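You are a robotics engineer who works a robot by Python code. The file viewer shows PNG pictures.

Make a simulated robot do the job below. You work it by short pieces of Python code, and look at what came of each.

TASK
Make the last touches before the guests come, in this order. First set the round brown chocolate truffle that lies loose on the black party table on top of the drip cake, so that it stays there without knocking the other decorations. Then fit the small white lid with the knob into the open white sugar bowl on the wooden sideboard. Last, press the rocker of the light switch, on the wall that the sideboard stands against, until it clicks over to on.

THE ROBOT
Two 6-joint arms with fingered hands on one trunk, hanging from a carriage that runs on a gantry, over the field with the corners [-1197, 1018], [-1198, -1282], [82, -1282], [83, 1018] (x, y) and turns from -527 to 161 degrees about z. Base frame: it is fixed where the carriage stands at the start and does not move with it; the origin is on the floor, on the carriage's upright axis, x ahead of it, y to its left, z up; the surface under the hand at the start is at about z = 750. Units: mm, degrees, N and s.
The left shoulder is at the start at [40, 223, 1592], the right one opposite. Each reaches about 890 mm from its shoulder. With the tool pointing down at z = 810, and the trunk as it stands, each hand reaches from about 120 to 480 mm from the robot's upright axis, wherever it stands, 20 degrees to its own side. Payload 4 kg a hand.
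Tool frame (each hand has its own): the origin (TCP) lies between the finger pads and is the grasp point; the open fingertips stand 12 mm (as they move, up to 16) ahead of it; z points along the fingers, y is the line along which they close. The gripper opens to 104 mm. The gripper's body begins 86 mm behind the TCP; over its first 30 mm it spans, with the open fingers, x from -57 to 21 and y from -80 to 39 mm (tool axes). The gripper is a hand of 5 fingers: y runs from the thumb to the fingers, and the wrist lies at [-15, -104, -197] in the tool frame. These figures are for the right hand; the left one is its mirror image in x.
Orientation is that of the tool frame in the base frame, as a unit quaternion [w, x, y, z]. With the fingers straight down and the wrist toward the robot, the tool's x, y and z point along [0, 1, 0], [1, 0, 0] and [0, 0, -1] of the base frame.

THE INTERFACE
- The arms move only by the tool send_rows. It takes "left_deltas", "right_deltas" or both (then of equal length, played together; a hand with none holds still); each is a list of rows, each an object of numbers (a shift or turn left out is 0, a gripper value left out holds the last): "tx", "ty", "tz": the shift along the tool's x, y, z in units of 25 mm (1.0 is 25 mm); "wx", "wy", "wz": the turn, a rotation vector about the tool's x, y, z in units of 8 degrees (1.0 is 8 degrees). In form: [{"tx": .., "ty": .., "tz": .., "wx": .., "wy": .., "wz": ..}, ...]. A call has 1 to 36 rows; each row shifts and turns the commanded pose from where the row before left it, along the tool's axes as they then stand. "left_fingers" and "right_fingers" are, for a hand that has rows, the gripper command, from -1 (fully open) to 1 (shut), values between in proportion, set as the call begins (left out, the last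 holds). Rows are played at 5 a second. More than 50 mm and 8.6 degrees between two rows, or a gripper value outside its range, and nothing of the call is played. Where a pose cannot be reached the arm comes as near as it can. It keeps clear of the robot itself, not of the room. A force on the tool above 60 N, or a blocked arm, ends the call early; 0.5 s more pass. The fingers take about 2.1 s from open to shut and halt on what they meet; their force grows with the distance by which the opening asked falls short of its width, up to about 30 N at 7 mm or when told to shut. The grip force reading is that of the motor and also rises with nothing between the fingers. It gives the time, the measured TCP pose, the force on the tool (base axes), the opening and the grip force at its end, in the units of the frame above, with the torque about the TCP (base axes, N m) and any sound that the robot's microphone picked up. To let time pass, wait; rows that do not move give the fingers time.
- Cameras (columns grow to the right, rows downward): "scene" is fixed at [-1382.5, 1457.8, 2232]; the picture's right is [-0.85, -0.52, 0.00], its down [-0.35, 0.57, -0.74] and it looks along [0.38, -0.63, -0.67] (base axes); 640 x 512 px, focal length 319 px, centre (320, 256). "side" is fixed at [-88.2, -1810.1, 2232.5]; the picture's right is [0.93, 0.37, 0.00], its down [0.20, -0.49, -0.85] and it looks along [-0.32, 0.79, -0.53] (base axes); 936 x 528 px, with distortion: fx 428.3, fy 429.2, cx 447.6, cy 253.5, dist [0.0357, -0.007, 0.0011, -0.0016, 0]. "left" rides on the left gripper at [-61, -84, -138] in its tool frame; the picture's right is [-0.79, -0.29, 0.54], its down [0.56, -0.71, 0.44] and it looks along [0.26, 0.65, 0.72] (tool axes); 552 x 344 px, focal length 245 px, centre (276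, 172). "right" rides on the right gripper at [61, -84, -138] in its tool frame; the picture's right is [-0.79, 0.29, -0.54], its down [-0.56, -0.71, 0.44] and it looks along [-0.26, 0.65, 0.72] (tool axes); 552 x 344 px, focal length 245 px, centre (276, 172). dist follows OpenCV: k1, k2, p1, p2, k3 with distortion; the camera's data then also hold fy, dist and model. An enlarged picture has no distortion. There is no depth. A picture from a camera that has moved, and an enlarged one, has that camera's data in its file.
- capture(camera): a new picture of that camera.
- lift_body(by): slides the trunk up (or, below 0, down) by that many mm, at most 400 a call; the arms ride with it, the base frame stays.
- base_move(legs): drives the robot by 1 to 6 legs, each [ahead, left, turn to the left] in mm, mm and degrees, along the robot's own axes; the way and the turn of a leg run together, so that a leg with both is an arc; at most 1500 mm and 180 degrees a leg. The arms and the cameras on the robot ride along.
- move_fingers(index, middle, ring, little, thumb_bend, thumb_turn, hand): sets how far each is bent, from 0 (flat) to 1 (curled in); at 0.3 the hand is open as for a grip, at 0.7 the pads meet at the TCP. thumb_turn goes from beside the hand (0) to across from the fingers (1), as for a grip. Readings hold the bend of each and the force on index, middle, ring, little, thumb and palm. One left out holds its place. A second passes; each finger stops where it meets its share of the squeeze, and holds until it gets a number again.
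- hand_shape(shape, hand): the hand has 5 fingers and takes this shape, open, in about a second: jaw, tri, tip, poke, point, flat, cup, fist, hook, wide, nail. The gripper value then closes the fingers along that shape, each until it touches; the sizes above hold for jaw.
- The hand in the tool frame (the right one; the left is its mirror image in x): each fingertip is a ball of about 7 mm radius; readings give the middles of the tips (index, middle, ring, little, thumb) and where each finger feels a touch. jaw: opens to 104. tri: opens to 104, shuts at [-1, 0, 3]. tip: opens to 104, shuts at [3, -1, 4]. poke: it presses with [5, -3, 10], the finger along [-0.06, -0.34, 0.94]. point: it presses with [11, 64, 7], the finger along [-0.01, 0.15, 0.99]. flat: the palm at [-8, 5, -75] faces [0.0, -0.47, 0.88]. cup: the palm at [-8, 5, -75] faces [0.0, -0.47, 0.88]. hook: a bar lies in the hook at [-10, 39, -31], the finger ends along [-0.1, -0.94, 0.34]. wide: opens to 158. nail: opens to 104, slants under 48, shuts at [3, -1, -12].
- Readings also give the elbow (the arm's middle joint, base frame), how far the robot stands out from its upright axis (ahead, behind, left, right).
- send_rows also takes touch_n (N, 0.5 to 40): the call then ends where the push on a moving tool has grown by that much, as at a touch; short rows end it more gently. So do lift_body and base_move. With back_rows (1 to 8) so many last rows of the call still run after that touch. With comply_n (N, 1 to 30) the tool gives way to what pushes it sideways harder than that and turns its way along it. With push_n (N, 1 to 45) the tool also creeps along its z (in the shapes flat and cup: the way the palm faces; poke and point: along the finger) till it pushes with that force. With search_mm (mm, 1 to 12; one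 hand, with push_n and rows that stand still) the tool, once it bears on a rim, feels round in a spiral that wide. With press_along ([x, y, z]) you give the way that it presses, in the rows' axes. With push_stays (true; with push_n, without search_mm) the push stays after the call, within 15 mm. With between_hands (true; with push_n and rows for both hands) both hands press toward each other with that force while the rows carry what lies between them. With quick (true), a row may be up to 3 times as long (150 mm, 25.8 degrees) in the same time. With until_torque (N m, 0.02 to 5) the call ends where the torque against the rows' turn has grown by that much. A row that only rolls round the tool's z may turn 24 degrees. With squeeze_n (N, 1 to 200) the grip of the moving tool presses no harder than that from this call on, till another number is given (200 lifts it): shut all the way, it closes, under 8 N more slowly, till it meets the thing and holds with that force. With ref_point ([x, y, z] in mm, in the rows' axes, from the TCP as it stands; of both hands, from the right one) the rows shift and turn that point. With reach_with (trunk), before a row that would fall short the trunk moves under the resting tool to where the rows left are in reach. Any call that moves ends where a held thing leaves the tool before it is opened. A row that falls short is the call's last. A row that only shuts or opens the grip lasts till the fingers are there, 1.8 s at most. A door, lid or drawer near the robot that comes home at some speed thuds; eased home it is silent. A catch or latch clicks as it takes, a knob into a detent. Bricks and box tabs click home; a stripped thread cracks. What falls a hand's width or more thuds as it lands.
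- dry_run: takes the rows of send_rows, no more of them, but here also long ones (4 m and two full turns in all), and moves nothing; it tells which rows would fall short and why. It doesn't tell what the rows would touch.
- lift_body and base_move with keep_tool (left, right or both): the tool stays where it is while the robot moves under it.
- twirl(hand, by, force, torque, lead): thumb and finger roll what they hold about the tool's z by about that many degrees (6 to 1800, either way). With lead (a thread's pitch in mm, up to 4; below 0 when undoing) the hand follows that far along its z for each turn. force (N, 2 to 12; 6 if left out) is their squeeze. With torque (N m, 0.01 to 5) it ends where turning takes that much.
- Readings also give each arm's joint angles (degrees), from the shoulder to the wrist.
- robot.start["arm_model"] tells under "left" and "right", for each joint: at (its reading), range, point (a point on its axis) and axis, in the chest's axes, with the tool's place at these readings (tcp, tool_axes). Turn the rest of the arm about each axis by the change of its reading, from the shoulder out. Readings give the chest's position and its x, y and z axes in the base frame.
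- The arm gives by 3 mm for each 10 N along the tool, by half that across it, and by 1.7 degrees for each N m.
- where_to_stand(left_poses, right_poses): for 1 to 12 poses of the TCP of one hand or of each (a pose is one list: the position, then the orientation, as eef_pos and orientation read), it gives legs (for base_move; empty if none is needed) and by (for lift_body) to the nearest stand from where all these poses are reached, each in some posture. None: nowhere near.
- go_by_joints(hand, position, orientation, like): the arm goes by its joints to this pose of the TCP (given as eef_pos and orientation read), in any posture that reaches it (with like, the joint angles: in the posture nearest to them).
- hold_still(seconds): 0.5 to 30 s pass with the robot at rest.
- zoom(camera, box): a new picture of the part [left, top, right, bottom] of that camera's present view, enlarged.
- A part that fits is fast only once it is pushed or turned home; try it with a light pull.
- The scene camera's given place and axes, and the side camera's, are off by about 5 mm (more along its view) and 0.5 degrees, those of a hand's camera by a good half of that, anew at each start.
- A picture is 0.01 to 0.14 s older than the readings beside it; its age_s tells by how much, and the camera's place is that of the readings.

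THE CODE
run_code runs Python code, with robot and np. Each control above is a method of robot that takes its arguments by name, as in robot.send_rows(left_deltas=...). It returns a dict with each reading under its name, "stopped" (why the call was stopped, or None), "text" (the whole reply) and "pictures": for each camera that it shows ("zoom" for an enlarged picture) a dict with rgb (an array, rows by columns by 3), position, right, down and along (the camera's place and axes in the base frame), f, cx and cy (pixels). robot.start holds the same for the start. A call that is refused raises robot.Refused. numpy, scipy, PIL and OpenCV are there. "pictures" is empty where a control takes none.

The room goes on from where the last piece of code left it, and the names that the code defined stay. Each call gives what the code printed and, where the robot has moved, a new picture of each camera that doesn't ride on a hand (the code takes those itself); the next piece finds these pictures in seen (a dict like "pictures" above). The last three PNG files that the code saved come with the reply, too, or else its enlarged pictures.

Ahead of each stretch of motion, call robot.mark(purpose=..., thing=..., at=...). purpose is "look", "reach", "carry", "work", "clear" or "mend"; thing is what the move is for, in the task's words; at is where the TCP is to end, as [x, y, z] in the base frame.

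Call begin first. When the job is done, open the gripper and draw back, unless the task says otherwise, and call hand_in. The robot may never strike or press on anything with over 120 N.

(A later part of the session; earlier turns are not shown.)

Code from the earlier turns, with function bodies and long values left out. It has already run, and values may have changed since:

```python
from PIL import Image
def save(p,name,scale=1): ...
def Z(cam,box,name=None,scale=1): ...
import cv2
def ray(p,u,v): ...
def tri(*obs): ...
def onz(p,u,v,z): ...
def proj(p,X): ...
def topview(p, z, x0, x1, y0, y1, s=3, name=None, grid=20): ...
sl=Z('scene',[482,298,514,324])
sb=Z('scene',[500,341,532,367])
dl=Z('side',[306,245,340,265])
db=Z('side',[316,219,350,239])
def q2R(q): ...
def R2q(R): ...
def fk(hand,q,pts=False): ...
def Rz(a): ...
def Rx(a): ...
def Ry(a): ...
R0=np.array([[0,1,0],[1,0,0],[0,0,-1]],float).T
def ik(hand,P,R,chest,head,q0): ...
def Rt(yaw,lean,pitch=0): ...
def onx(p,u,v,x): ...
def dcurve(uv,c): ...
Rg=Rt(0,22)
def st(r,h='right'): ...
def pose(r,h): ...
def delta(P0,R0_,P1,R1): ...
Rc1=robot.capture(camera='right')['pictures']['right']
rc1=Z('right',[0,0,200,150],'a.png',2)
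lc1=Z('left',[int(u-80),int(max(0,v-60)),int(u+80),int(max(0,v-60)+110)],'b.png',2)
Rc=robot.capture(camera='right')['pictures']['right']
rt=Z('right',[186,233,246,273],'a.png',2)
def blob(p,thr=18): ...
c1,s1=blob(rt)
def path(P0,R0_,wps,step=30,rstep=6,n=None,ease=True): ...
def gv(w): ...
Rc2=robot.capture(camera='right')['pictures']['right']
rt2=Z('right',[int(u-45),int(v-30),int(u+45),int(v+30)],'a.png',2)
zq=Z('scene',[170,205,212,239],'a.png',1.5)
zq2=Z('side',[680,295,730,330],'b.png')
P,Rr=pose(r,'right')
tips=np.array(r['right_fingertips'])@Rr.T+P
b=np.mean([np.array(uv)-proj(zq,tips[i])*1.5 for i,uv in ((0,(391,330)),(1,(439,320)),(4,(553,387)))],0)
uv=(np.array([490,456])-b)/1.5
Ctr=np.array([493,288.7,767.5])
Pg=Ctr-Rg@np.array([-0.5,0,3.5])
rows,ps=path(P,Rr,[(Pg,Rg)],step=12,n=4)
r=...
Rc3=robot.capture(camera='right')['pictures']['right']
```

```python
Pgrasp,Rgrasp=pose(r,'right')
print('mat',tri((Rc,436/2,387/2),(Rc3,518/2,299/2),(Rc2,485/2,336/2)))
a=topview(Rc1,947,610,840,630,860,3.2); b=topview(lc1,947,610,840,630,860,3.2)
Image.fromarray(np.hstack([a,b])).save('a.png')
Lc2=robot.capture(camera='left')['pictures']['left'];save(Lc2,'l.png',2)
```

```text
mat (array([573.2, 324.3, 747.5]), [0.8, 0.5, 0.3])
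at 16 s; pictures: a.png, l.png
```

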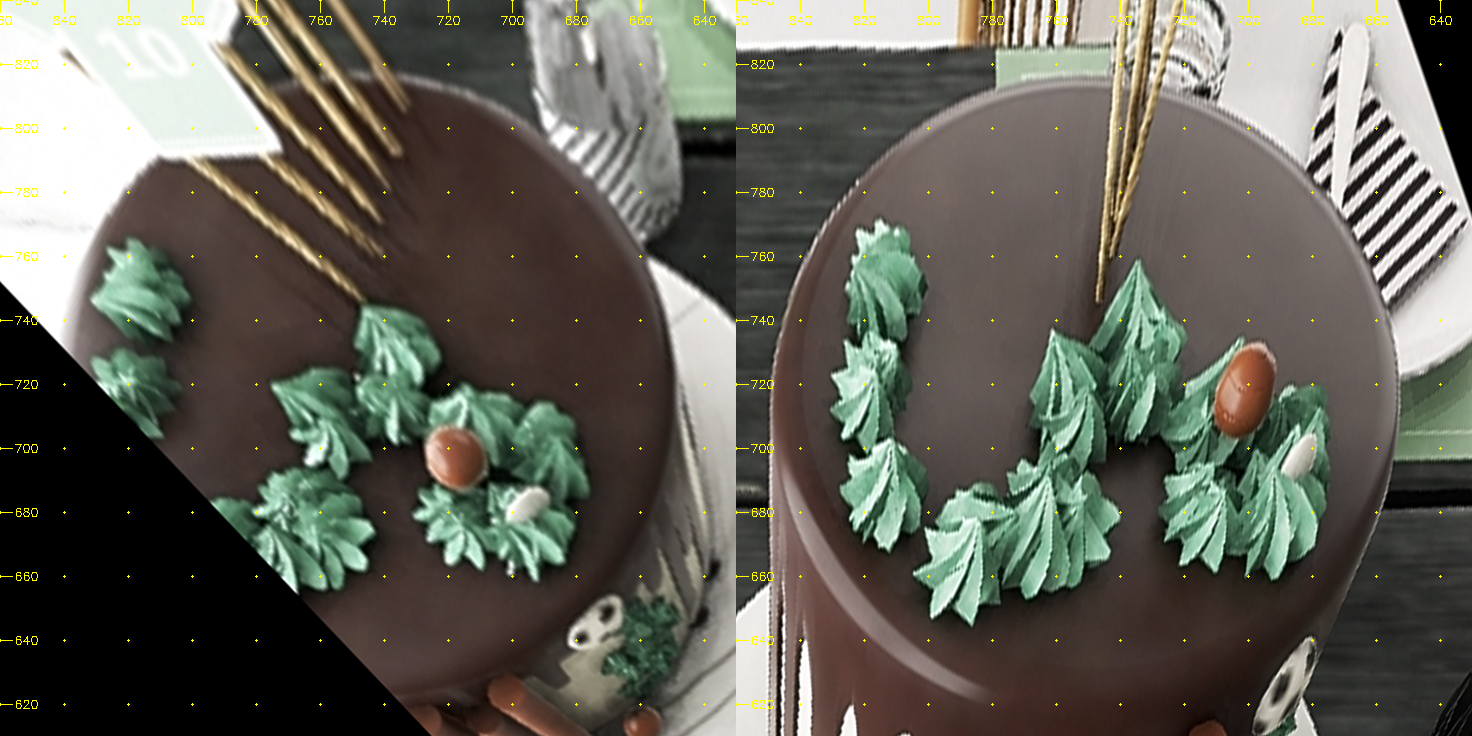

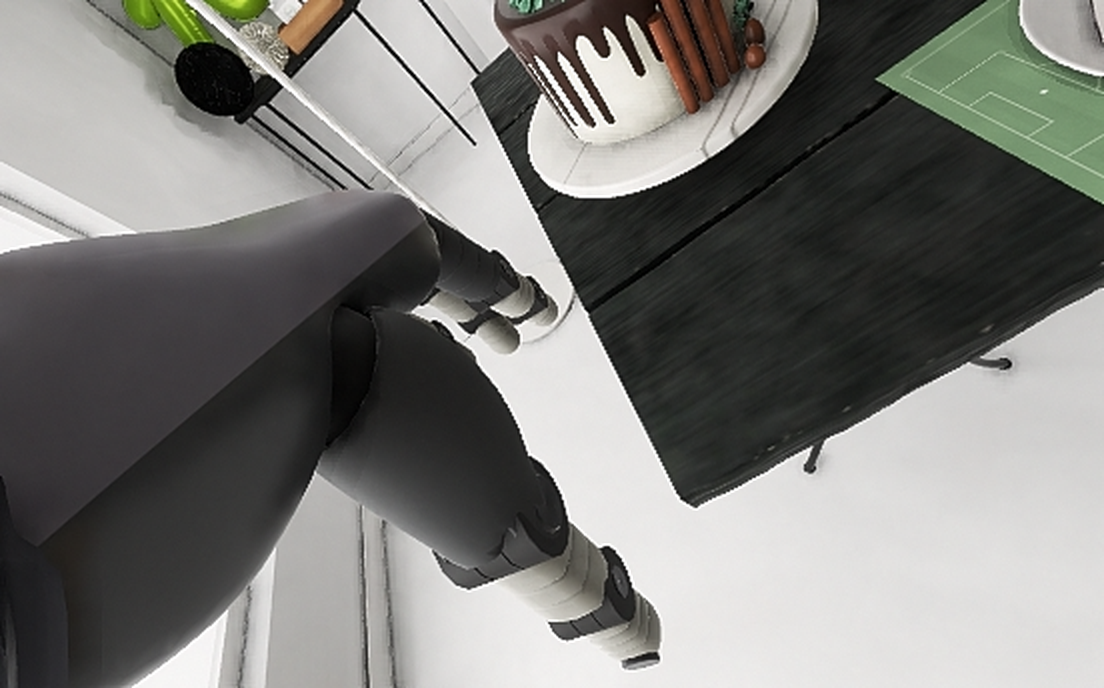

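```python
Ppl=np.array([756,700,968.5])
robot.mark(purpose='carry',thing='round brown chocolate truffle',at=Ppl.tolist())
P,Rr=pose(r,'right')
rows,ps=path(P,Rr,[(P+[0,-4,50],Rg),([505,275,920],Rg),([590,268,1025],Rg)],step=32)
d=robot.dry_run(right_deltas=rows);print(len(rows),d['text'])
if d['text'].startswith('every'):
    r=robot.send_rows(right_deltas=rows);st(r)
    if r['stopped'] is None and r['right_width']>15:
        r=robot.base_move(legs=[[80,385,0]]);st(r)
Rc4=robot.capture(camera='right')['pictures']['right'];save(Rc4,'r.png',2)
```

```text
11 every row is in reach
right fingertips at the last pose, as now bent (base frame): [[606.0, 275.0, 1023.0], [608.0, 259.0, 1017.0], [583.0, 222.0, 1068.0], [580.0, 204.0, 1068.0], [569.0, 268.0, 1022.0]]
stopped None
clock 19.2
right_eef_pos [591.1, 267.0, 1023.4]
right_orientation [-0.137, 0.695, 0.693, 0.134]
right_ft_force [0.1, 0.3, -0.7]
right_ft_torque [0.02, 0.0, 0.02]
right_width 19.5
right_gripper_force 6.0
right_shape tri
right_bend [0.63, 0.62, 1.0, 1.0, 0.61, 1.0]
right_finger forces [2.8, 3.2, 0.0, 0.1, 6.2, 0.0]
right_fingertips [[7.1, 15.3, 5.1], [-9.9, 17.5, 4.0], [-27.3, -4.7, -65.4], [-42.9, -7.4, -70.2], [0.2, -21.1, 2.6]]
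right_joint angles [19.7, 10.1, 0.0, 94.5, 27.8, -75.6, 10.2]
robot x, y, heading [-2.2, 520.7, 0.1]
chest position [-0.7, 522.5, 1428.5]
+ right_touch [[3.5, 11.6, 2.6], [-9.5, 12.9, 3.9], None, None, [-0.1, -15.9, 3.2]]
+ right joints allow a turn about the tool's z of [120.0, -90.0]
stopped None
clock 21.9
right_eef_pos [670.5, 647.3, 1024.9]
right_orientation [-0.136, 0.695, 0.693, 0.135]
right_ft_force [0.5, -0.1, -0.3]
right_ft_torque [0.01, -0.03, 0.01]
right_width 19.5
right_gripper_force 5.5
right_shape tri
right_bend [0.63, 0.62, 1.0, 1.0, 0.61, 1.0]
right_finger forces [2.8, 3.1, 0.0, 0.0, 6.1, 0.1]
right_fingertips [[7.1, 15.3, 5.1], [-9.9, 17.5, 4.0], [-27.3, -4.7, -65.4], [-42.9, -7.4, -70.2], [0.2, -21.1, 2.6]]
right_joint angles [19.7, 10.1, 0.0, 94.4, 27.7, -75.5, 10.1]
robot x, y, heading [78.8, 901.4, 0.2]
chest position [78.8, 903.0, 1427.4]
+ right_touch [[4.1, 12.3, 2.9], [-10.1, 13.5, 3.3], None, None, [0.1, -15.3, 3.3]]
at 22 s; pictures: scene, side, r.png
```

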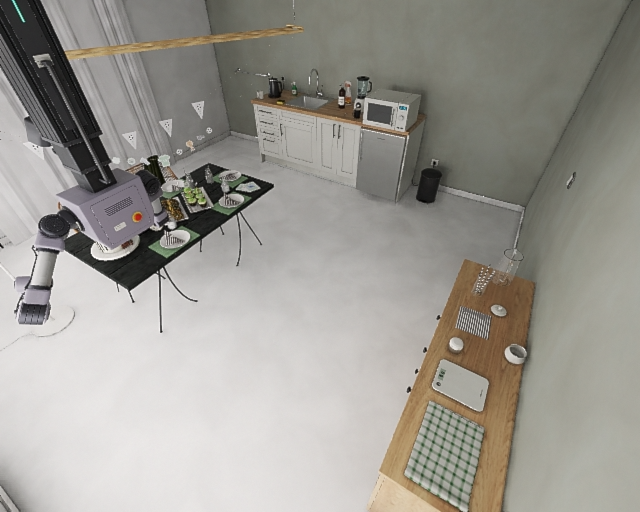

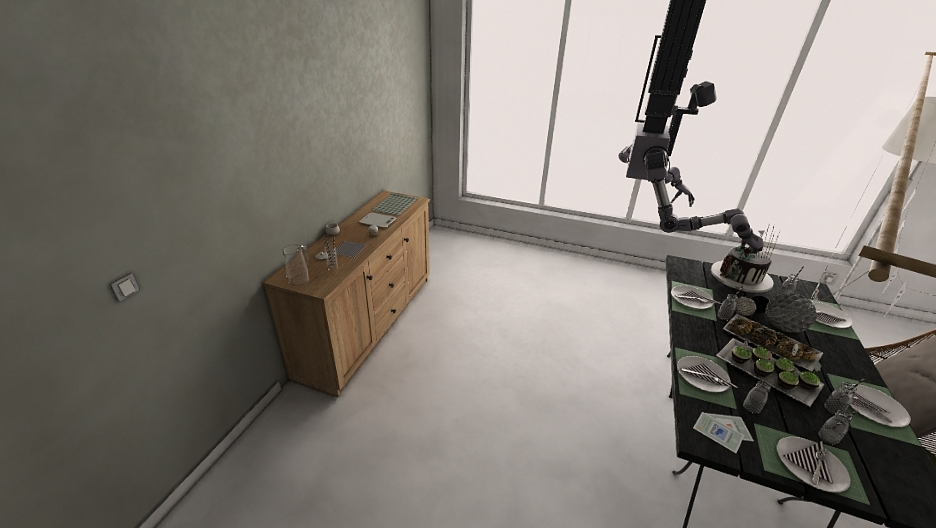

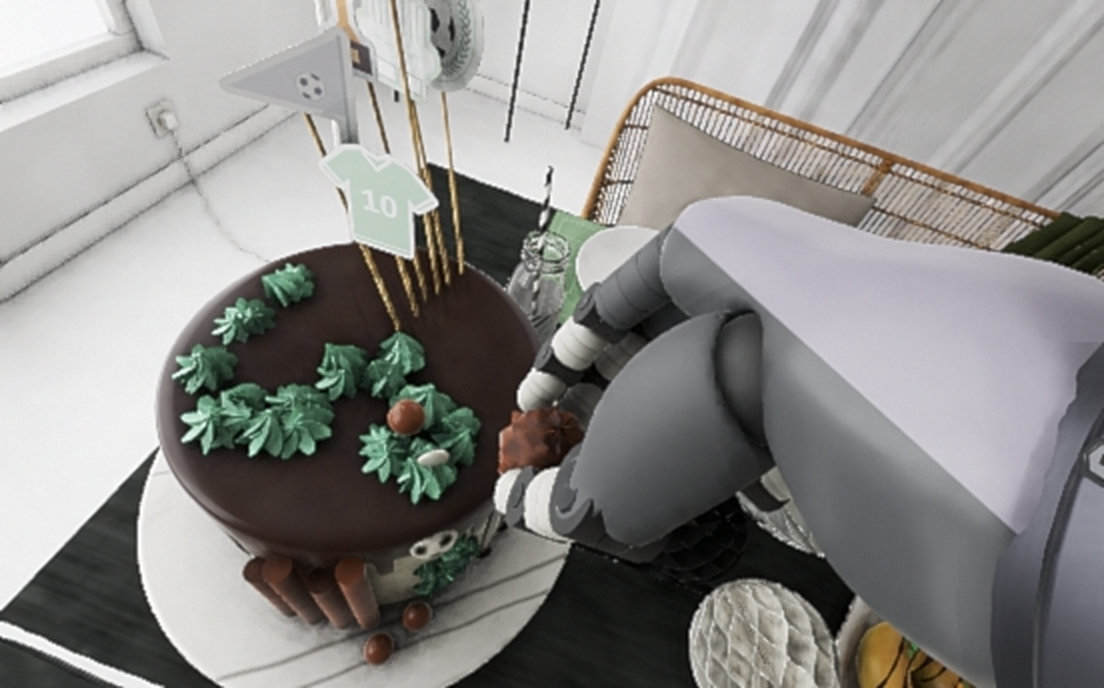

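```python
P,Rr=pose(r,'right')
print('ball',tri((Rc4,405/2,417/2),(rc1,423/2,635/2)),'sk',tri((Rc4,462/2,274/2),(rc1,668/2,374/2)),'sleeve',tri((Rc4,438/2,205/2),(rc1,570/2,203/2)))
rows,ps=path(P,Rr,[([742,678,1008],Rg),(Ppl+[0,-2,14],Rg)],step=20)
d=robot.dry_run(right_deltas=rows);print(len(rows),d['text'])
if d['text'].startswith('every'):
    r=robot.send_rows(right_deltas=rows);st(r)
Rc5=robot.capture(camera='right')['pictures']['right'];save(Rc5,'r.png',2)
zq2=Z('side',[720,215,800,290],'b.png',1.2)
```

```text
ball (array([698.3, 717.9, 945.6]), [0.6, 0.6]) sk (array([817.6, 737.5, 934.7]), [1.0, 1.0]) sleeve (array([ 730. ,  717.6, 1055.2]), [1.0, 1.0])
8 every row is in reach
right fingertips at the last pose, as now bent (base frame): [[770.0, 706.0, 979.0], [773.0, 690.0, 974.0], [750.0, 648.0, 1032.0], [747.0, 631.0, 1030.0], [734.0, 699.0, 979.0]]
stopped None
clock 24.1
right_eef_pos [755.9, 698.8, 982.4]
right_orientation [-0.135, 0.696, 0.692, 0.135]
right_ft_force [0.2, 0.8, -1.0]
right_ft_torque [-0.02, -0.01, 0.0]
right_width 19.5
right_gripper_force 5.9
right_shape tri
right_bend [0.63, 0.62, 1.0, 1.0, 0.61, 1.0]
right_finger forces [2.7, 3.2, 0.0, 0.2, 6.2, 0.1]
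right_fingertips [[7.1, 15.3, 5.1], [-9.9, 17.5, 4.0], [-27.3, -4.7, -65.4], [-42.9, -7.4, -70.2], [0.2, -21.1, 2.6]]
right_joint angles [34.1, 1.3, 0.0, 65.2, 21.2, -61.9, 3.7]
robot x, y, heading [78.9, 901.9, 0.2]
chest position [78.9, 903.3, 1427.4]
+ right_touch [[4.4, 12.2, 3.7], [-10.0, 13.6, 3.7], None, None, [-0.5, -16.1, 2.6]]
+ right joints allow a turn about the tool's z of [80.0, -50.0]
at 24 s; pictures: scene, side, r.png, b.png
```

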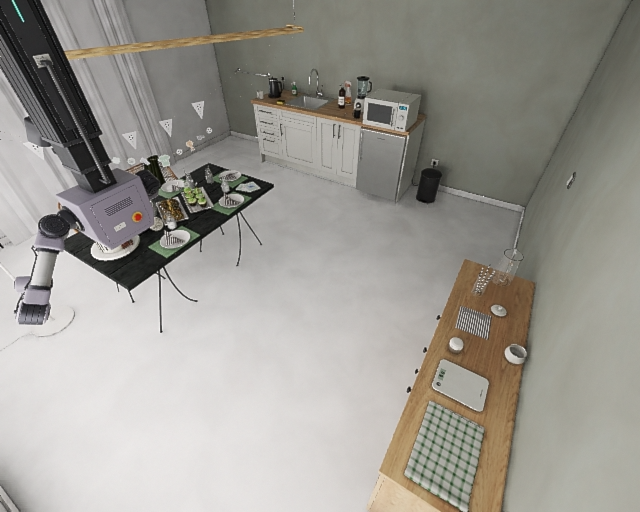

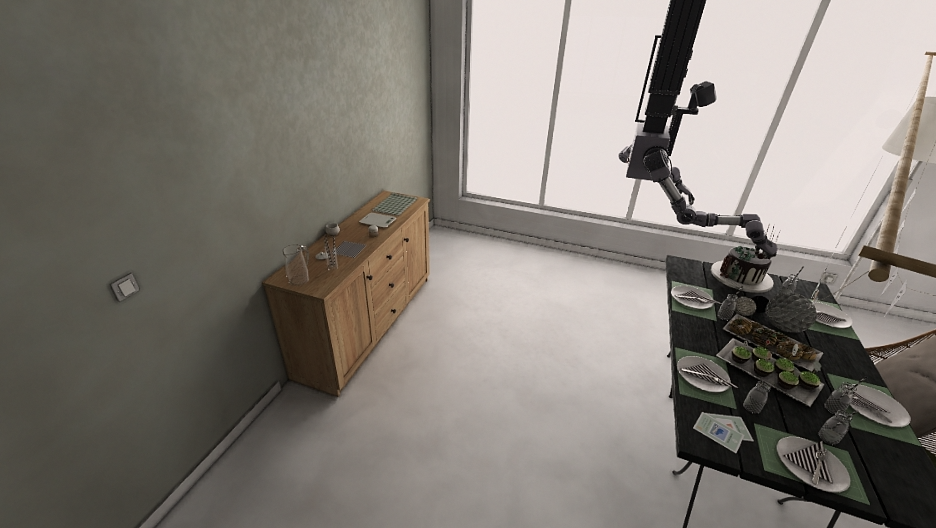

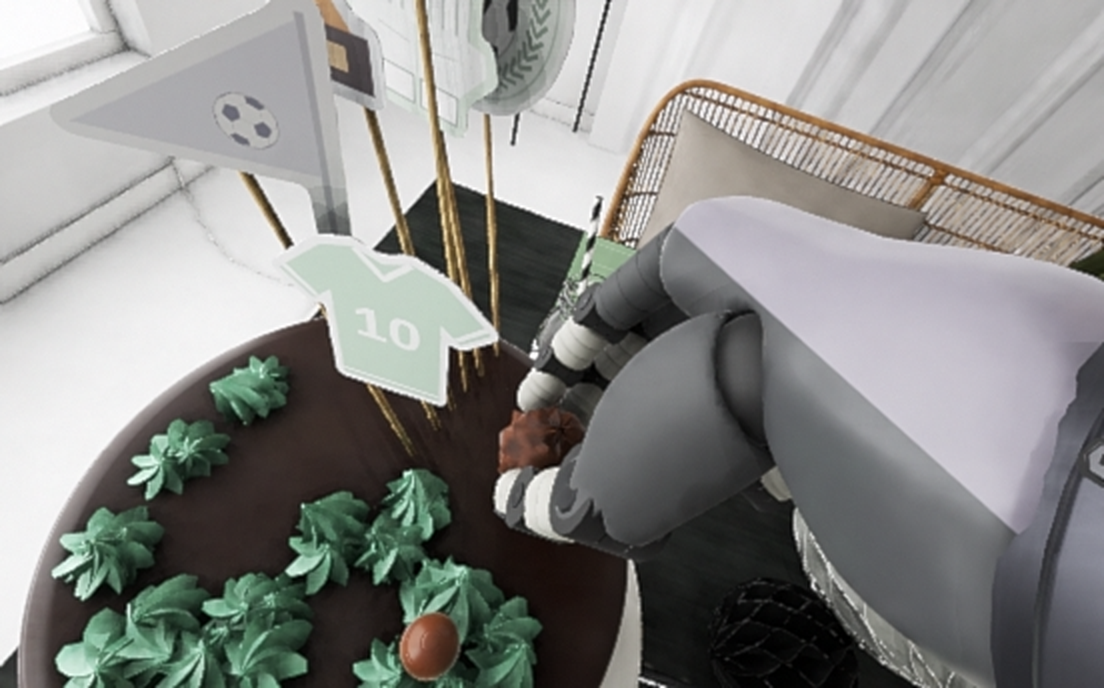

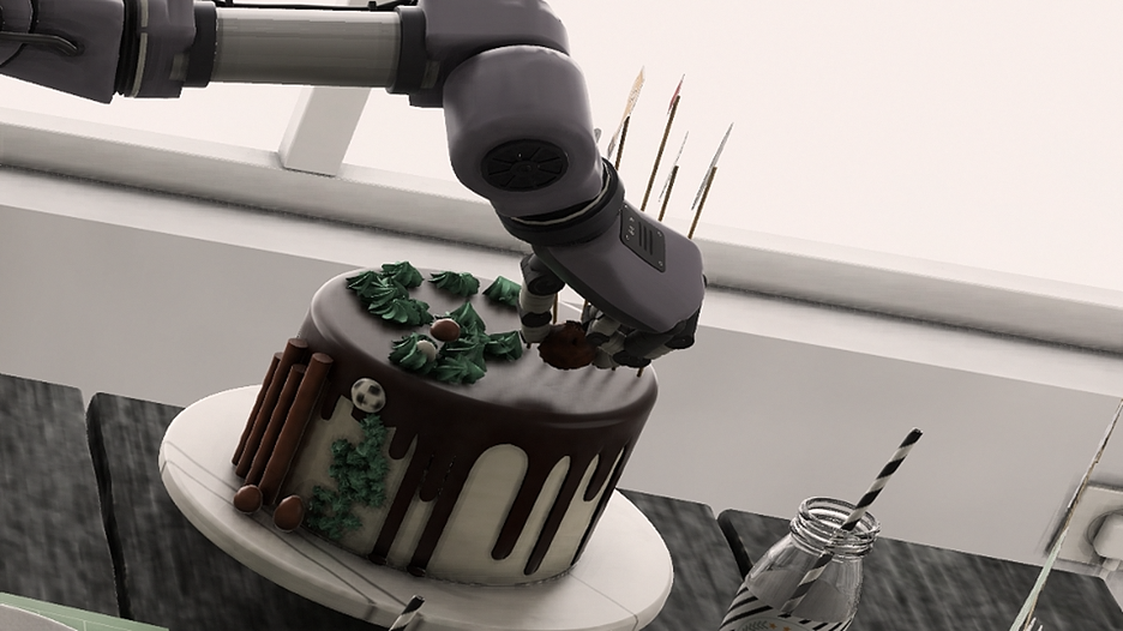

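```python
print('ball',tri((Rc4,405/2,417/2),(Rc5,429/2,647/2)),'sk6',tri((Rc4,462/2,274/2),(Rc5,497/2,356/2)),'sk1',tri((Rc4,398/2,331/2),(Rc5,413/2,455/2)),'sleeve',tri((Rc4,438/2,205/2),(Rc5,497/2,341/2)))
a=topview(Rc4,945,610,840,630,860,3.2); b=topview(Rc5,945,610,840,630,860,3.2)
for im in (a,b): cv2.circle(im,(int((860-701)*3.2),int((840-755)*3.2)),int(16*3.2),(255,0,0),1)
Image.fromarray(np.hstack([a,b])).save('a.png')
```

```text
ball (array([688.5, 710.1, 968.6]), [1.7, 1.7]) sk6 (array([802.9, 731.2, 952.3]), [1.4, 1.4]) sk1 (array([747.1, 745. , 947.7]), [2.0, 2.0]) sleeve (array([ 726.7,  715.6, 1059.7]), [1.0, 1.0])
at 24 s; pictures: a.png
```

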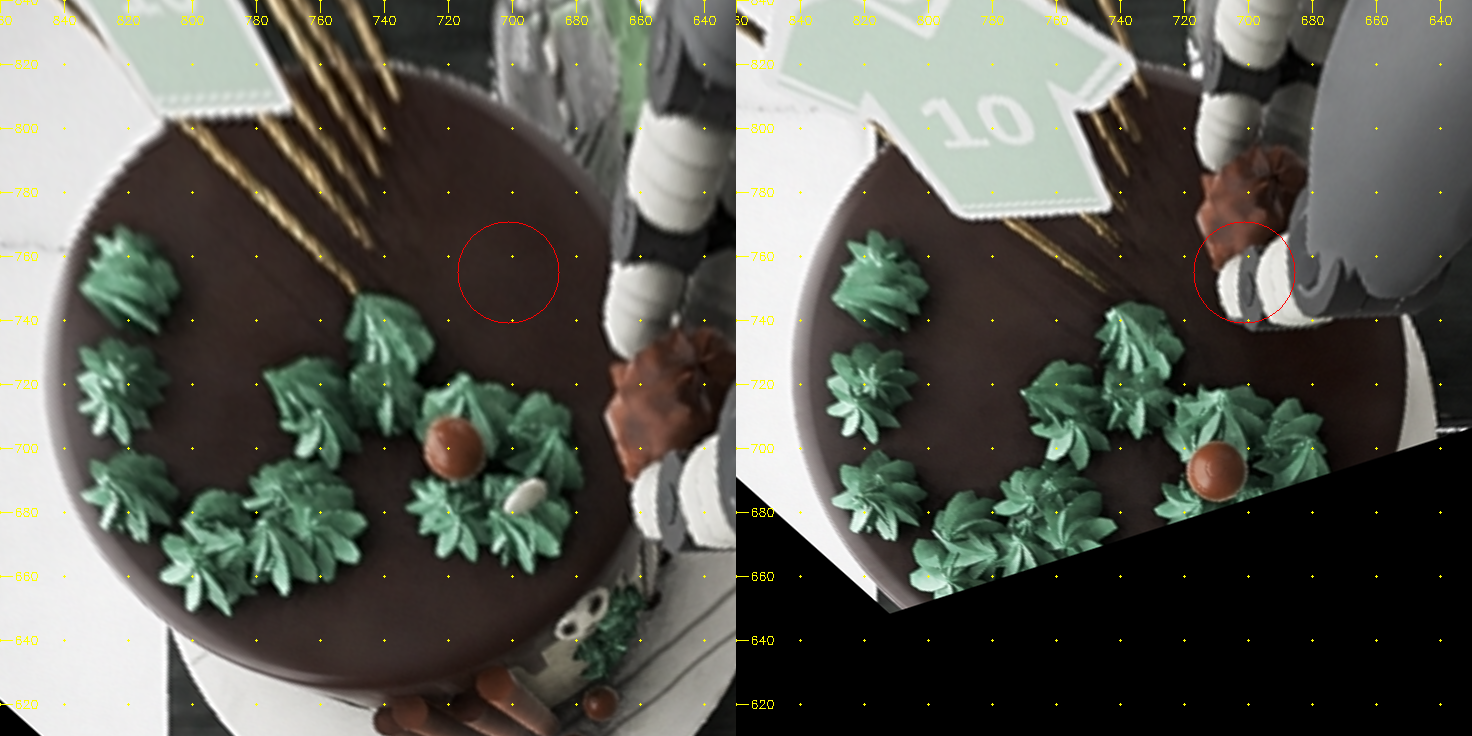

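```python
P,Rr=pose(r,'right')
def shift(Rr,v): 
    t=Rr.T@np.array(v,float)/25; return dict(tx=float(t[0]),ty=float(t[1]),tz=float(t[2]))
rows=[shift(Rr,[-0.5,1.5,-4])]*2+[shift(Rr,[0,0,-1.5])]*10
r=robot.send_rows(right_deltas=rows,touch_n=1.8);print(r['text'][:300]);st(r)
Rc6=robot.capture(camera='right')['pictures']['right'];save(Rc6,'r.png',2)
zq2=Z('side',[740,238,785,268],'b.png',1.2)
```

```text
clock: 26.7
left_eef_pos: [392.8, 1293.6, 965.6]
left_orientation: [0.0, 0.707, 0.708, 0.0]
left_ft_force: [0.2, 0.9, -0.3]
left_ft_torque: [0.02, 0.01, -0.01]
left_width: 103.8
left_gripper_force: 0.1
left_shape: jaw
left_bend: [0.3, 0.3, 0.3, 0.3, 0.3, 0.98]
left_finger forces: [0.0, 0.0, 0.0, 0.1
stopped stopped in row 11 (right hand): the force on the tool changed by as much as was asked; the commanded pose now lies on the row's line, as far along as the tool got
clock 26.7
right_eef_pos [754.4, 700.9, 963.6]
right_orientation [-0.135, 0.696, 0.692, 0.135]
right_ft_force [-0.1, 0.6, 1.2]
right_ft_torque [0.03, -0.02, 0.0]
right_width 19.4
right_gripper_force 5.6
right_shape tri
right_bend [0.63, 0.62, 1.0, 1.0, 0.61, 1.0]
right_finger forces [3.0, 3.3, 0.1, 0.0, 6.3, 0.0]
right_fingertips [[7.1, 15.3, 5.1], [-9.9, 17.5, 4.0], [-27.3, -4.7, -65.4], [-42.9, -7.4, -70.2], [0.3, -21.2, 3.5]]
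right_joint angles [34.0, 1.1, 0.0, 62.4, 21.5, -59.2, 2.6]
robot x, y, heading [78.9, 901.9, 0.2]
chest position [78.9, 903.3, 1427.4]
+ right_touch [[4.1, 10.8, 3.0], [-10.1, 11.5, 4.2], None, None, [0.2, -15.8, 2.3]]
+ right joints allow a turn about the tool's z of [80.0, -40.0]
+ stopped in row 11 (right hand) the force on the tool changed by as much as was asked; the commanded pose now lies on the row's line, as far along as the tool got
at 27 s; pictures: scene, side, r.png, b.png
```

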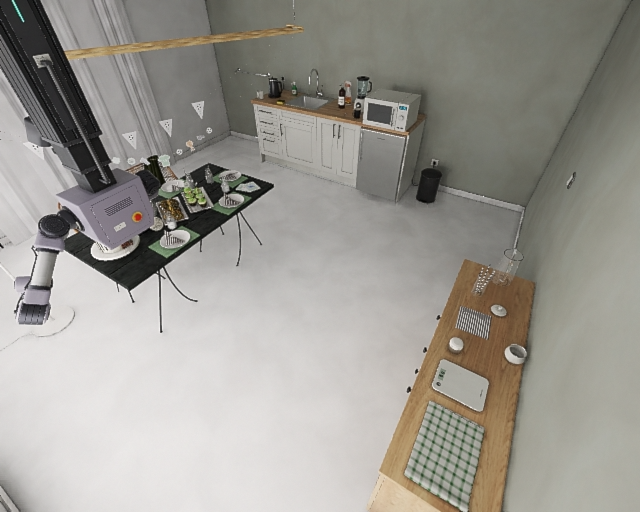

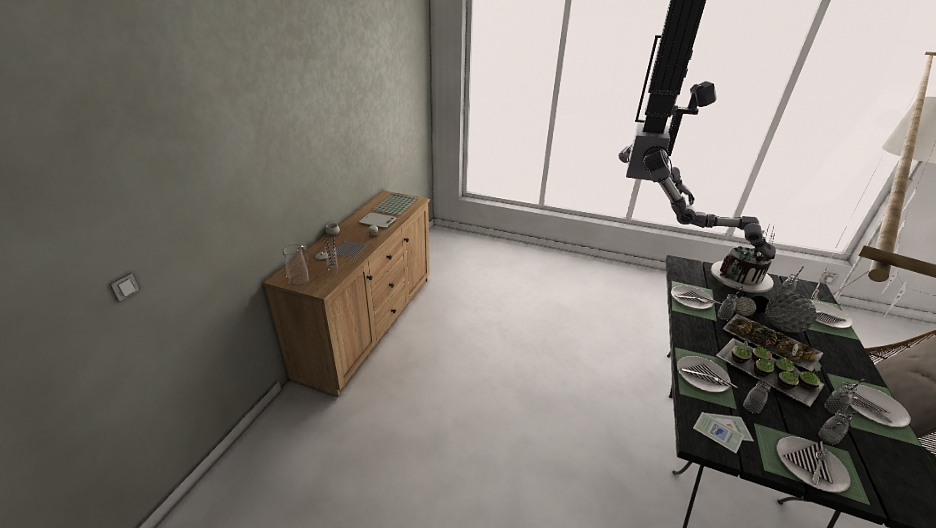

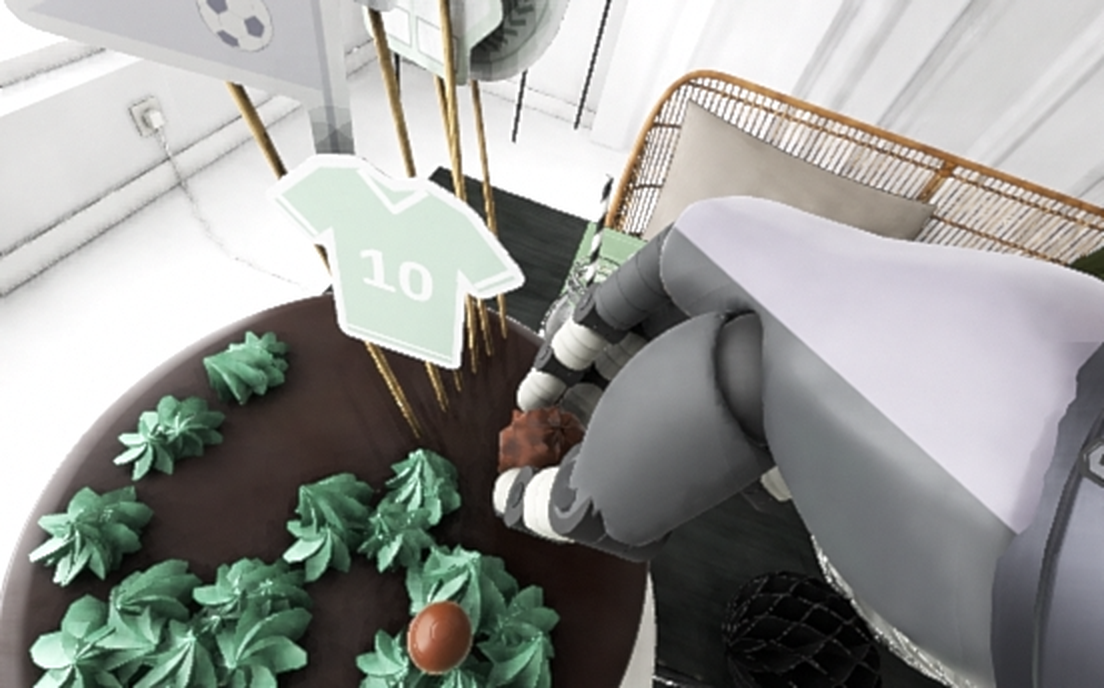

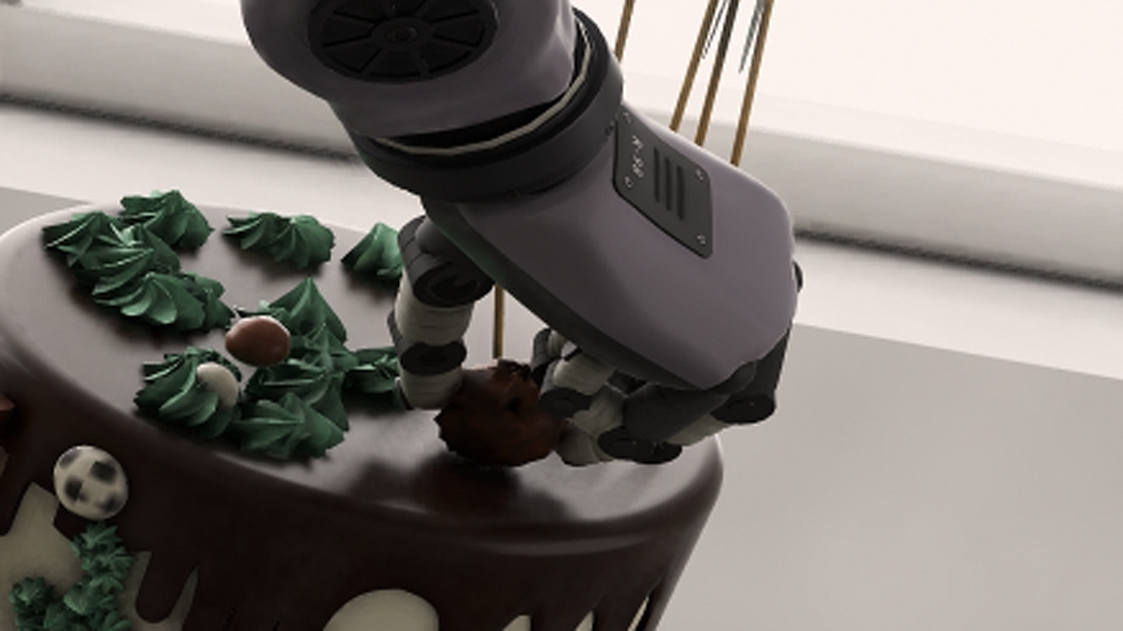

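```python
robot.mark(purpose='clear',thing='round brown chocolate truffle',at=[600,620,1100])
r=robot.send_rows(right_deltas=[{}]*4,right_fingers=gv(46));st(r)
Rc7=robot.capture(camera='right')['pictures']['right'];save(Rc7,'r.png',2)
zq2=Z('side',[740,238,785,268],'b.png',1.2)
```

```text
stopped None
clock 28.7
right_eef_pos [754.3, 700.8, 963.3]
right_orientation [-0.135, 0.696, 0.692, 0.135]
right_ft_force [-0.1, 0.2, -0.3]
right_ft_torque [0.0, 0.0, -0.01]
right_width 46.7
right_gripper_force 0.1
right_shape tri
right_bend [0.52, 0.52, 0.95, 0.96, 0.53, 1.0]
right_finger forces [0.0, 0.1, 0.0, 0.0, 0.0, 0.1]
right_fingertips [[8.0, 29.8, 3.9], [-9.9, 29.5, 4.1], [-25.5, -6.7, -54.5], [-41.6, -10.2, -62.1], [-0.1, -31.9, 3.3]]
right_joint angles [34.0, 1.1, 0.0, 62.4, 21.5, -59.1, 2.6]
robot x, y, heading [78.9, 901.9, 0.2]
chest position [78.9, 903.3, 1427.4]
+ left_mean force [0.0, -0.05, -0.03]
+ right_mean force [-0.05, 0.05, 0.17]
+ right joints allow a turn about the tool's z of [80.0, -40.0]
at 29 s; pictures: scene, side, r.png, b.png
```

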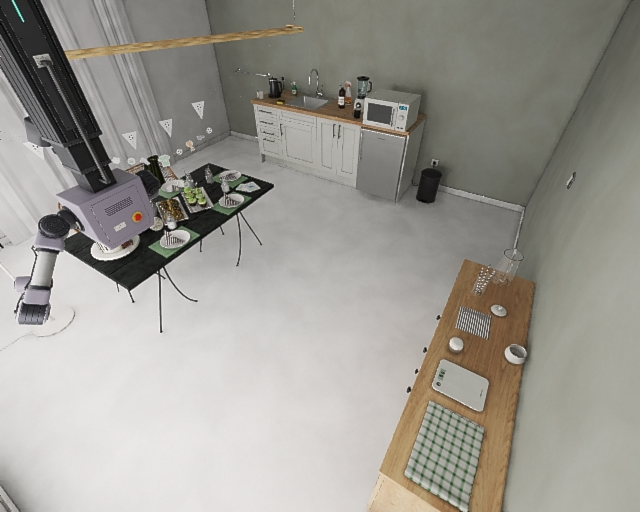

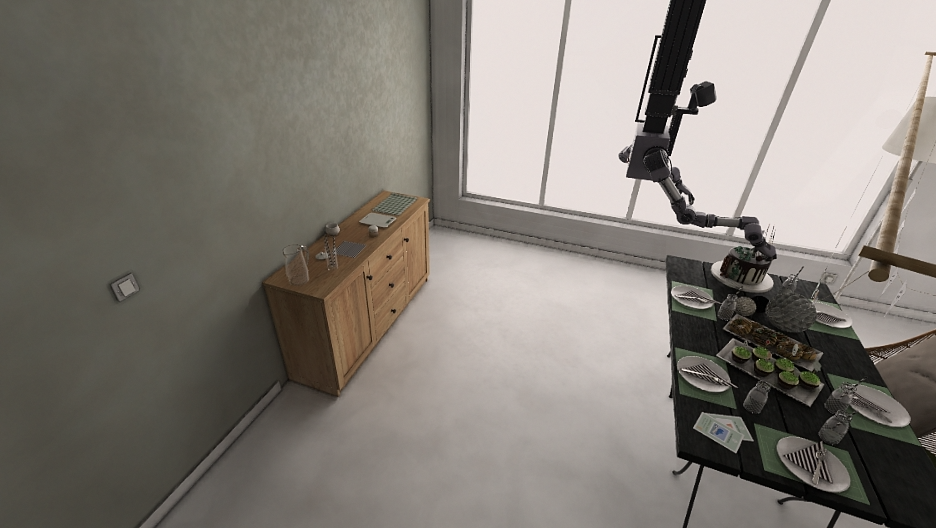

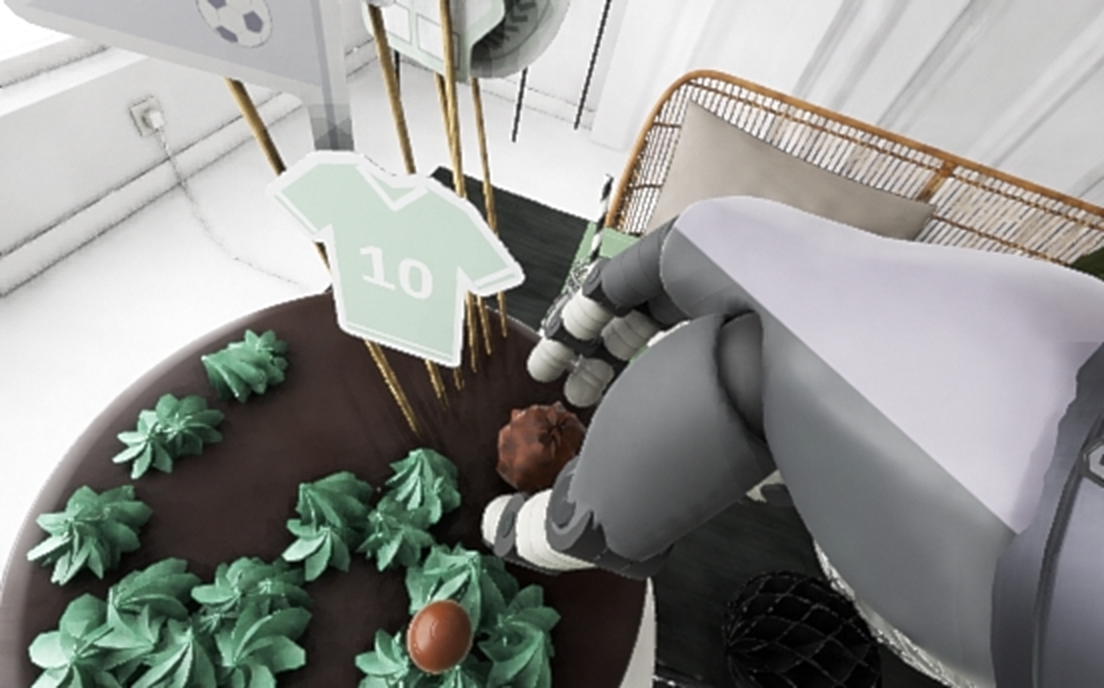

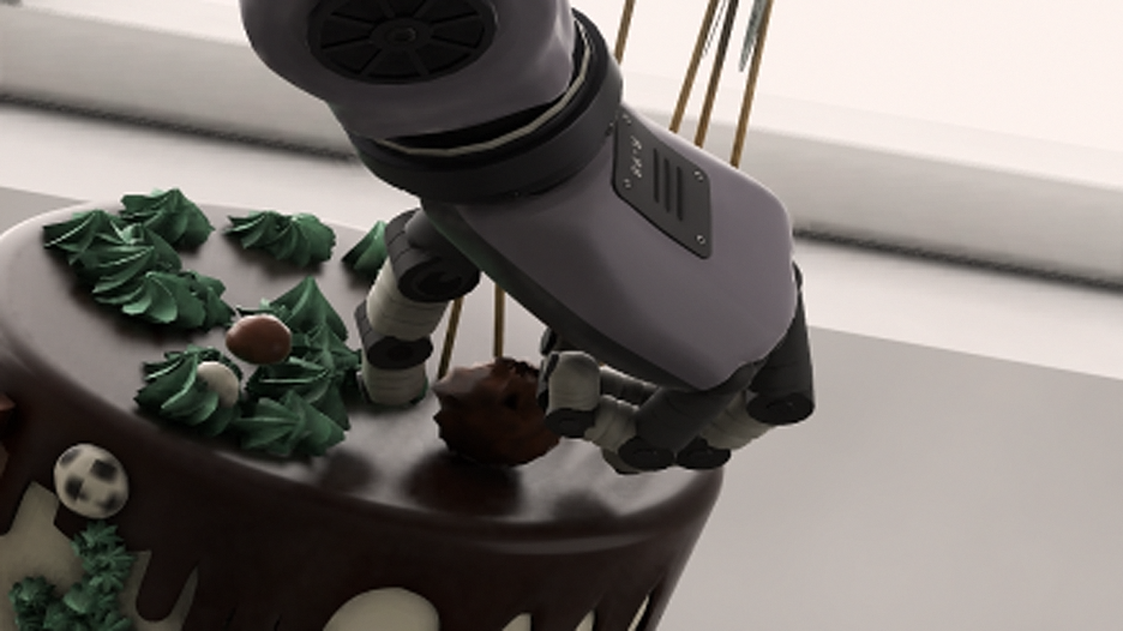

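```python
def size(p,X,px): 
    d=np.array(X)-p['position'];return px*(d@p['along'])/p['f']
print('knob w',size(dl,[-1655,-7,834],50),'h',size(dl,[-1655,-7,834],42),'lid',size(dl,[-1655,-7,812],206),'neck',size(dl,[-1655,-7,834],28))
print('bowl rim outer',size(db,[-1762,266,867],186),'inner',size(db,[-1762,266,867],162),'belly',size(db,[-1762,266,850],210))
a=topview(sl,812,-1720,-1590,-70,60,5);b=topview(sb,867,-1830,-1700,200,330,5)
Image.fromarray(np.hstack([a,b])).save('a.png')
qc=r['right_joint angles']
def Rw(yaw,pitch,lean=0): return Rz(-180+yaw)@Rx(lean)@Ry(-pitch)@R0
for bx,by,hd in [(-1130,-100,-180),(-1150,-140,-180),(-1130,-30,-170),(-1150,-50,-170),(-1150,30,-165)]:
    ch=np.array([bx,by,1428.])
    print(bx,by,hd)
    for n,Pq,Rq in [('above',[-1610,50,1080],Rw(40,15)),('lid',[-1655,-6,838],Rw(40,15)),('bowlup',[-1750,266,950],Rw(0,15)),('bowl',[-1762,266,890],Rw(0,15))]:
        print('  ',n,ik('right',Pq,Rq,ch,hd,qc))
```

```text
knob w 19.99412072107348 h 16.79506140570172 lid 82.73621609915511 neck 11.196707603801146
bowl rim outer 80.86409790816403 inner 70.43002075872351 belly 91.58210406469782
-1130 -100 -180
   above (array([  5.3,  -5.4,   0. , 125.8,  26.2, -88.7, -31.8]), 0.0)
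   lid (array([  7.5,  -8.9,   0. ,  78.2,  31.8, -48.5, -55.5]), 0.0)
   bowlup (array([ 15.8,  12.9,   0. ,  80. ,  15. , -44.1,  -3.2]), 0.0)
   bowl (array([ 19.8,  11. ,   0. ,  64.3,  17.3, -32.8,  -8.8]), 0.0)
-1150 -140 -180
   above (array([  0.9,   7.6,   0. , 129.9,  36. , -84.2, -25.1]), 0.0)
   lid (array([  3.8,  -3.8,   0. ,  83.4,  36.8, -50.5, -55.6]), 0.0)
   bowlup (array([ 12.7,  19. ,   0. ,  82.1,  21.5, -43.3,  -3.7]), 0.0)
   bowl (array([ 17. ,  16.1,   0. ,  67. ,  24.4, -33.3, -11.4]), 0.0)
-1130 -30 -170
   above (array([ 1.000e-01, -1.010e+01,  0.000e+00,  1.311e+02,  1.630e+01,
       -8.610e+01, -2.850e+01]), 0.0)
   lid (array([  2.5,  -9.9,   0. ,  82.9,  24.2, -42.5, -45.2]), 0.0)
   bowlup (array([  4.8,  16.2,   0. ,  90.7,   4.7, -44.4,  14.6]), 0.0)
   bowl (array([  8.1,  13.6,   0. ,  76.1,   3.7, -33.2,  12.3]), 0.0)
-1150 -50 -170
   above (array([ -4. ,  -5.1,   0. , 135.5,  20.1, -85.4, -25.5]), 0.0)
   lid (array([ -1.5,  -8.1,   0. ,  87.8,  26.2, -43.7, -45.7]), 0.0)
   bowlup (array([  0.5,  19.9,   0. ,  94.1,   6.9, -43.6,  16.6]), 0.0)
   bowl (array([  4.1,  16.5,   0. ,  80. ,   6.2, -33.1,  13.1]), 0.0)
-1150 30 -165
   above (array([ -3.3, -23. ,   0. , 133.5,   5. , -85. , -34.6]), 2.3)
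   lid (array([ -1.1, -14.9,   0. ,  84.8,  15.6, -38.5, -39.9]), 0.0)
   bowlup (array([ -2.2,  13.3,   0. ,  98.2,  -5. , -46.5,  23.5]), 0.0)
   bowl (array([  0.6,  11.3,   0. ,  84. ,  -7.8, -35.1,  24.4]), 0.0)
at 29 s; pictures: a.png
```

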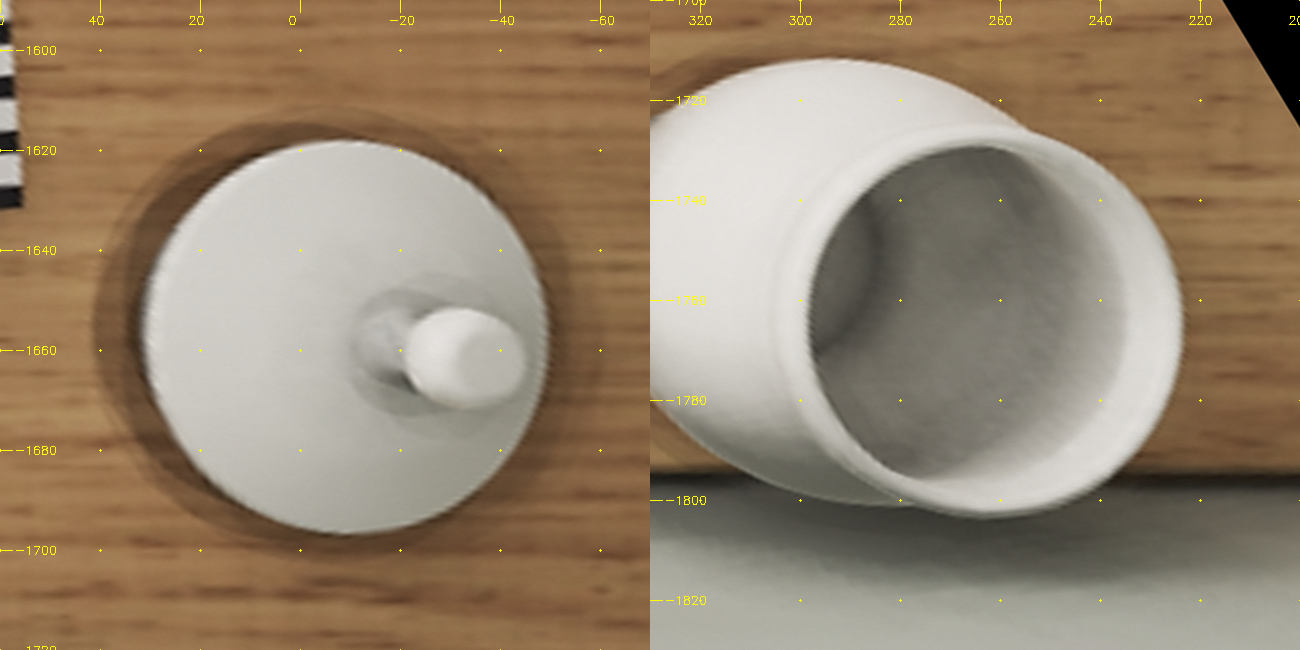

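```python
for bx,by,hd in [(-1130,-190,-180),(-1110,-180,-180)]:
    ch=np.array([bx,by,1428.])
    print(bx,by,hd)
    for n,Pq,Rq in [('above',[-1625,60,1085],Rw(40,15)),('mid',[-1640,10,930],Rw(40,15)),('lid',[-1655,-6,838],Rw(40,15)),('bowlup',[-1750,266,950],Rw(0,15)),('bowl',[-1762,266,890],Rw(0,15))]:
        print('  ',n,ik('right',Pq,Rq,ch,hd,qc))
B=np.array([-1125,-190.])
chn=np.array(r['chest position']);hd0=r['robot x, y, heading'][2]
def to_now(Pq,Rq,B=B,hd=-180):
    M=Rz(hd0)@Rz(-hd)
    return M@(np.array(Pq,float)-[B[0],B[1],0])+[chn[0],chn[1],0],M@Rq
Pa,Ra=to_now([-1625,60,1090],Rw(40,15));print(Pa,Ra.round(2))
P,Rr=pose(r,'right')
rows,ps=path(P,Rr,[(P-Rr[:,2]*45,Rr),(P-Rr[:,2]*95+[-15,-22,0],Rr),([660,625,1080],Rz(15)@Rt(0,14,5)),(Pa,Ra)],step=28)
for p_,R_ in ps: print(p_.round(),(p_+R_@[61,-84,-138]).round(),(p_+R_@[20,50,-30]).round(),(p_+R_@[24,40,-80]).round())
print(robot.dry_run(right_deltas=rows)['text'])
```

```text
-1130 -190 -180
   above (array([  4.6,  23.8,   0. , 122.4,  49. , -75.4, -21.2]), 0.0)
   mid (array([  2.7,   6.2,   0. , 100.3,  40.2, -62.6, -43.5]), 0.0)
   lid (array([  7.4,   3.1,   0. ,  79.2,  44.6, -50.7, -57.1]), 0.0)
   bowlup (array([ 18.6,  23.5,   0. ,  72.3,  30.7, -40.8, -10.7]), 0.0)
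   bowl (array([ 24.7,  20.4,   0. ,  54.8,  36.6, -31.2, -22.8]), 0.0)
-1110 -180 -180
   above (array([  8.6,  19.1,   0. , 118.9,  46.2, -78.3, -23.6]), 0.0)
   mid (array([  6.2,   4.2,   0. ,  96.5,  38.6, -62.7, -44.3]), 0.0)
   lid (array([ 11.1,   1.7,   0. ,  74.7,  43.6, -50. , -57.7]), 0.0)
   bowlup (array([ 22.5,  21.2,   0. ,  67.8,  29.1, -40.4, -12.2]), 0.0)
   bowl (array([ 29.4,  18.5,   0. ,  48.6,  36.1, -29.8, -25. ]), 0.0)
[ 579.76961668  655.04684879 1090.        ] [[-0.65  0.74  0.2 ]
 [ 0.76  0.62  0.17]
 [ 0.    0.26 -0.97]]
[754. 697. 976.] [ 670.  702. 1127.] [ 804.  704. 1012.] [ 794.  689. 1059.]
[ 754.  686. 1000.] [ 670.  692. 1151.] [ 804.  693. 1036.] [ 794.  678. 1084.]
[ 752.  671. 1022.] [ 668.  676. 1173.] [ 802.  678. 1058.] [ 792.  663. 1105.]
[ 745.  651. 1042.] [ 661.  657. 1193.] [ 795.  658. 1077.] [ 785.  643. 1125.]
[ 734.  640. 1056.] [ 648.  645. 1206.] [ 784.  649. 1092.] [ 773.  634. 1140.]
[ 711.  632. 1067.] [ 620.  637. 1214.] [ 758.  646. 1104.] [ 748.  633. 1152.]
[ 682.  627. 1075.] [ 586.  630. 1219.] [ 727.  646. 1113.] [ 716.  633. 1161.]
[ 658.  625. 1080.] [ 558.  627. 1221.] [ 700.  648. 1119.] [ 688.  637. 1167.]
[ 639.  626. 1083.] [ 532.  623. 1219.] [ 678.  654. 1123.] [ 664.  643. 1171.]
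[ 622.  629. 1086.] [ 508.  621. 1216.] [ 656.  661. 1127.] [ 641.  650. 1174.]
[ 606.  635. 1088.] [ 487.  620. 1212.] [ 635.  670. 1130.] [ 618.  659. 1177.]
[ 592.  643. 1089.] [ 468.  622. 1207.] [ 616.  681. 1131.] [ 598.  670. 1178.]
[ 583.  651. 1090.] [ 456.  624. 1204.] [ 603.  691. 1132.] [ 584.  680. 1178.]
[ 580.  655. 1090.] [ 451.  626. 1202.] [ 598.  696. 1132.] [ 578.  685. 1178.]
every row is in reach
right fingertips at the last pose, as now bent (base frame): [[597.0, 679.0, 1094.0], [609.0, 666.0, 1094.0], [581.0, 620.0, 1142.0], [587.0, 605.0, 1148.0], [557.0, 635.0, 1080.0]]
at 29 s; pictures: scene, side
```

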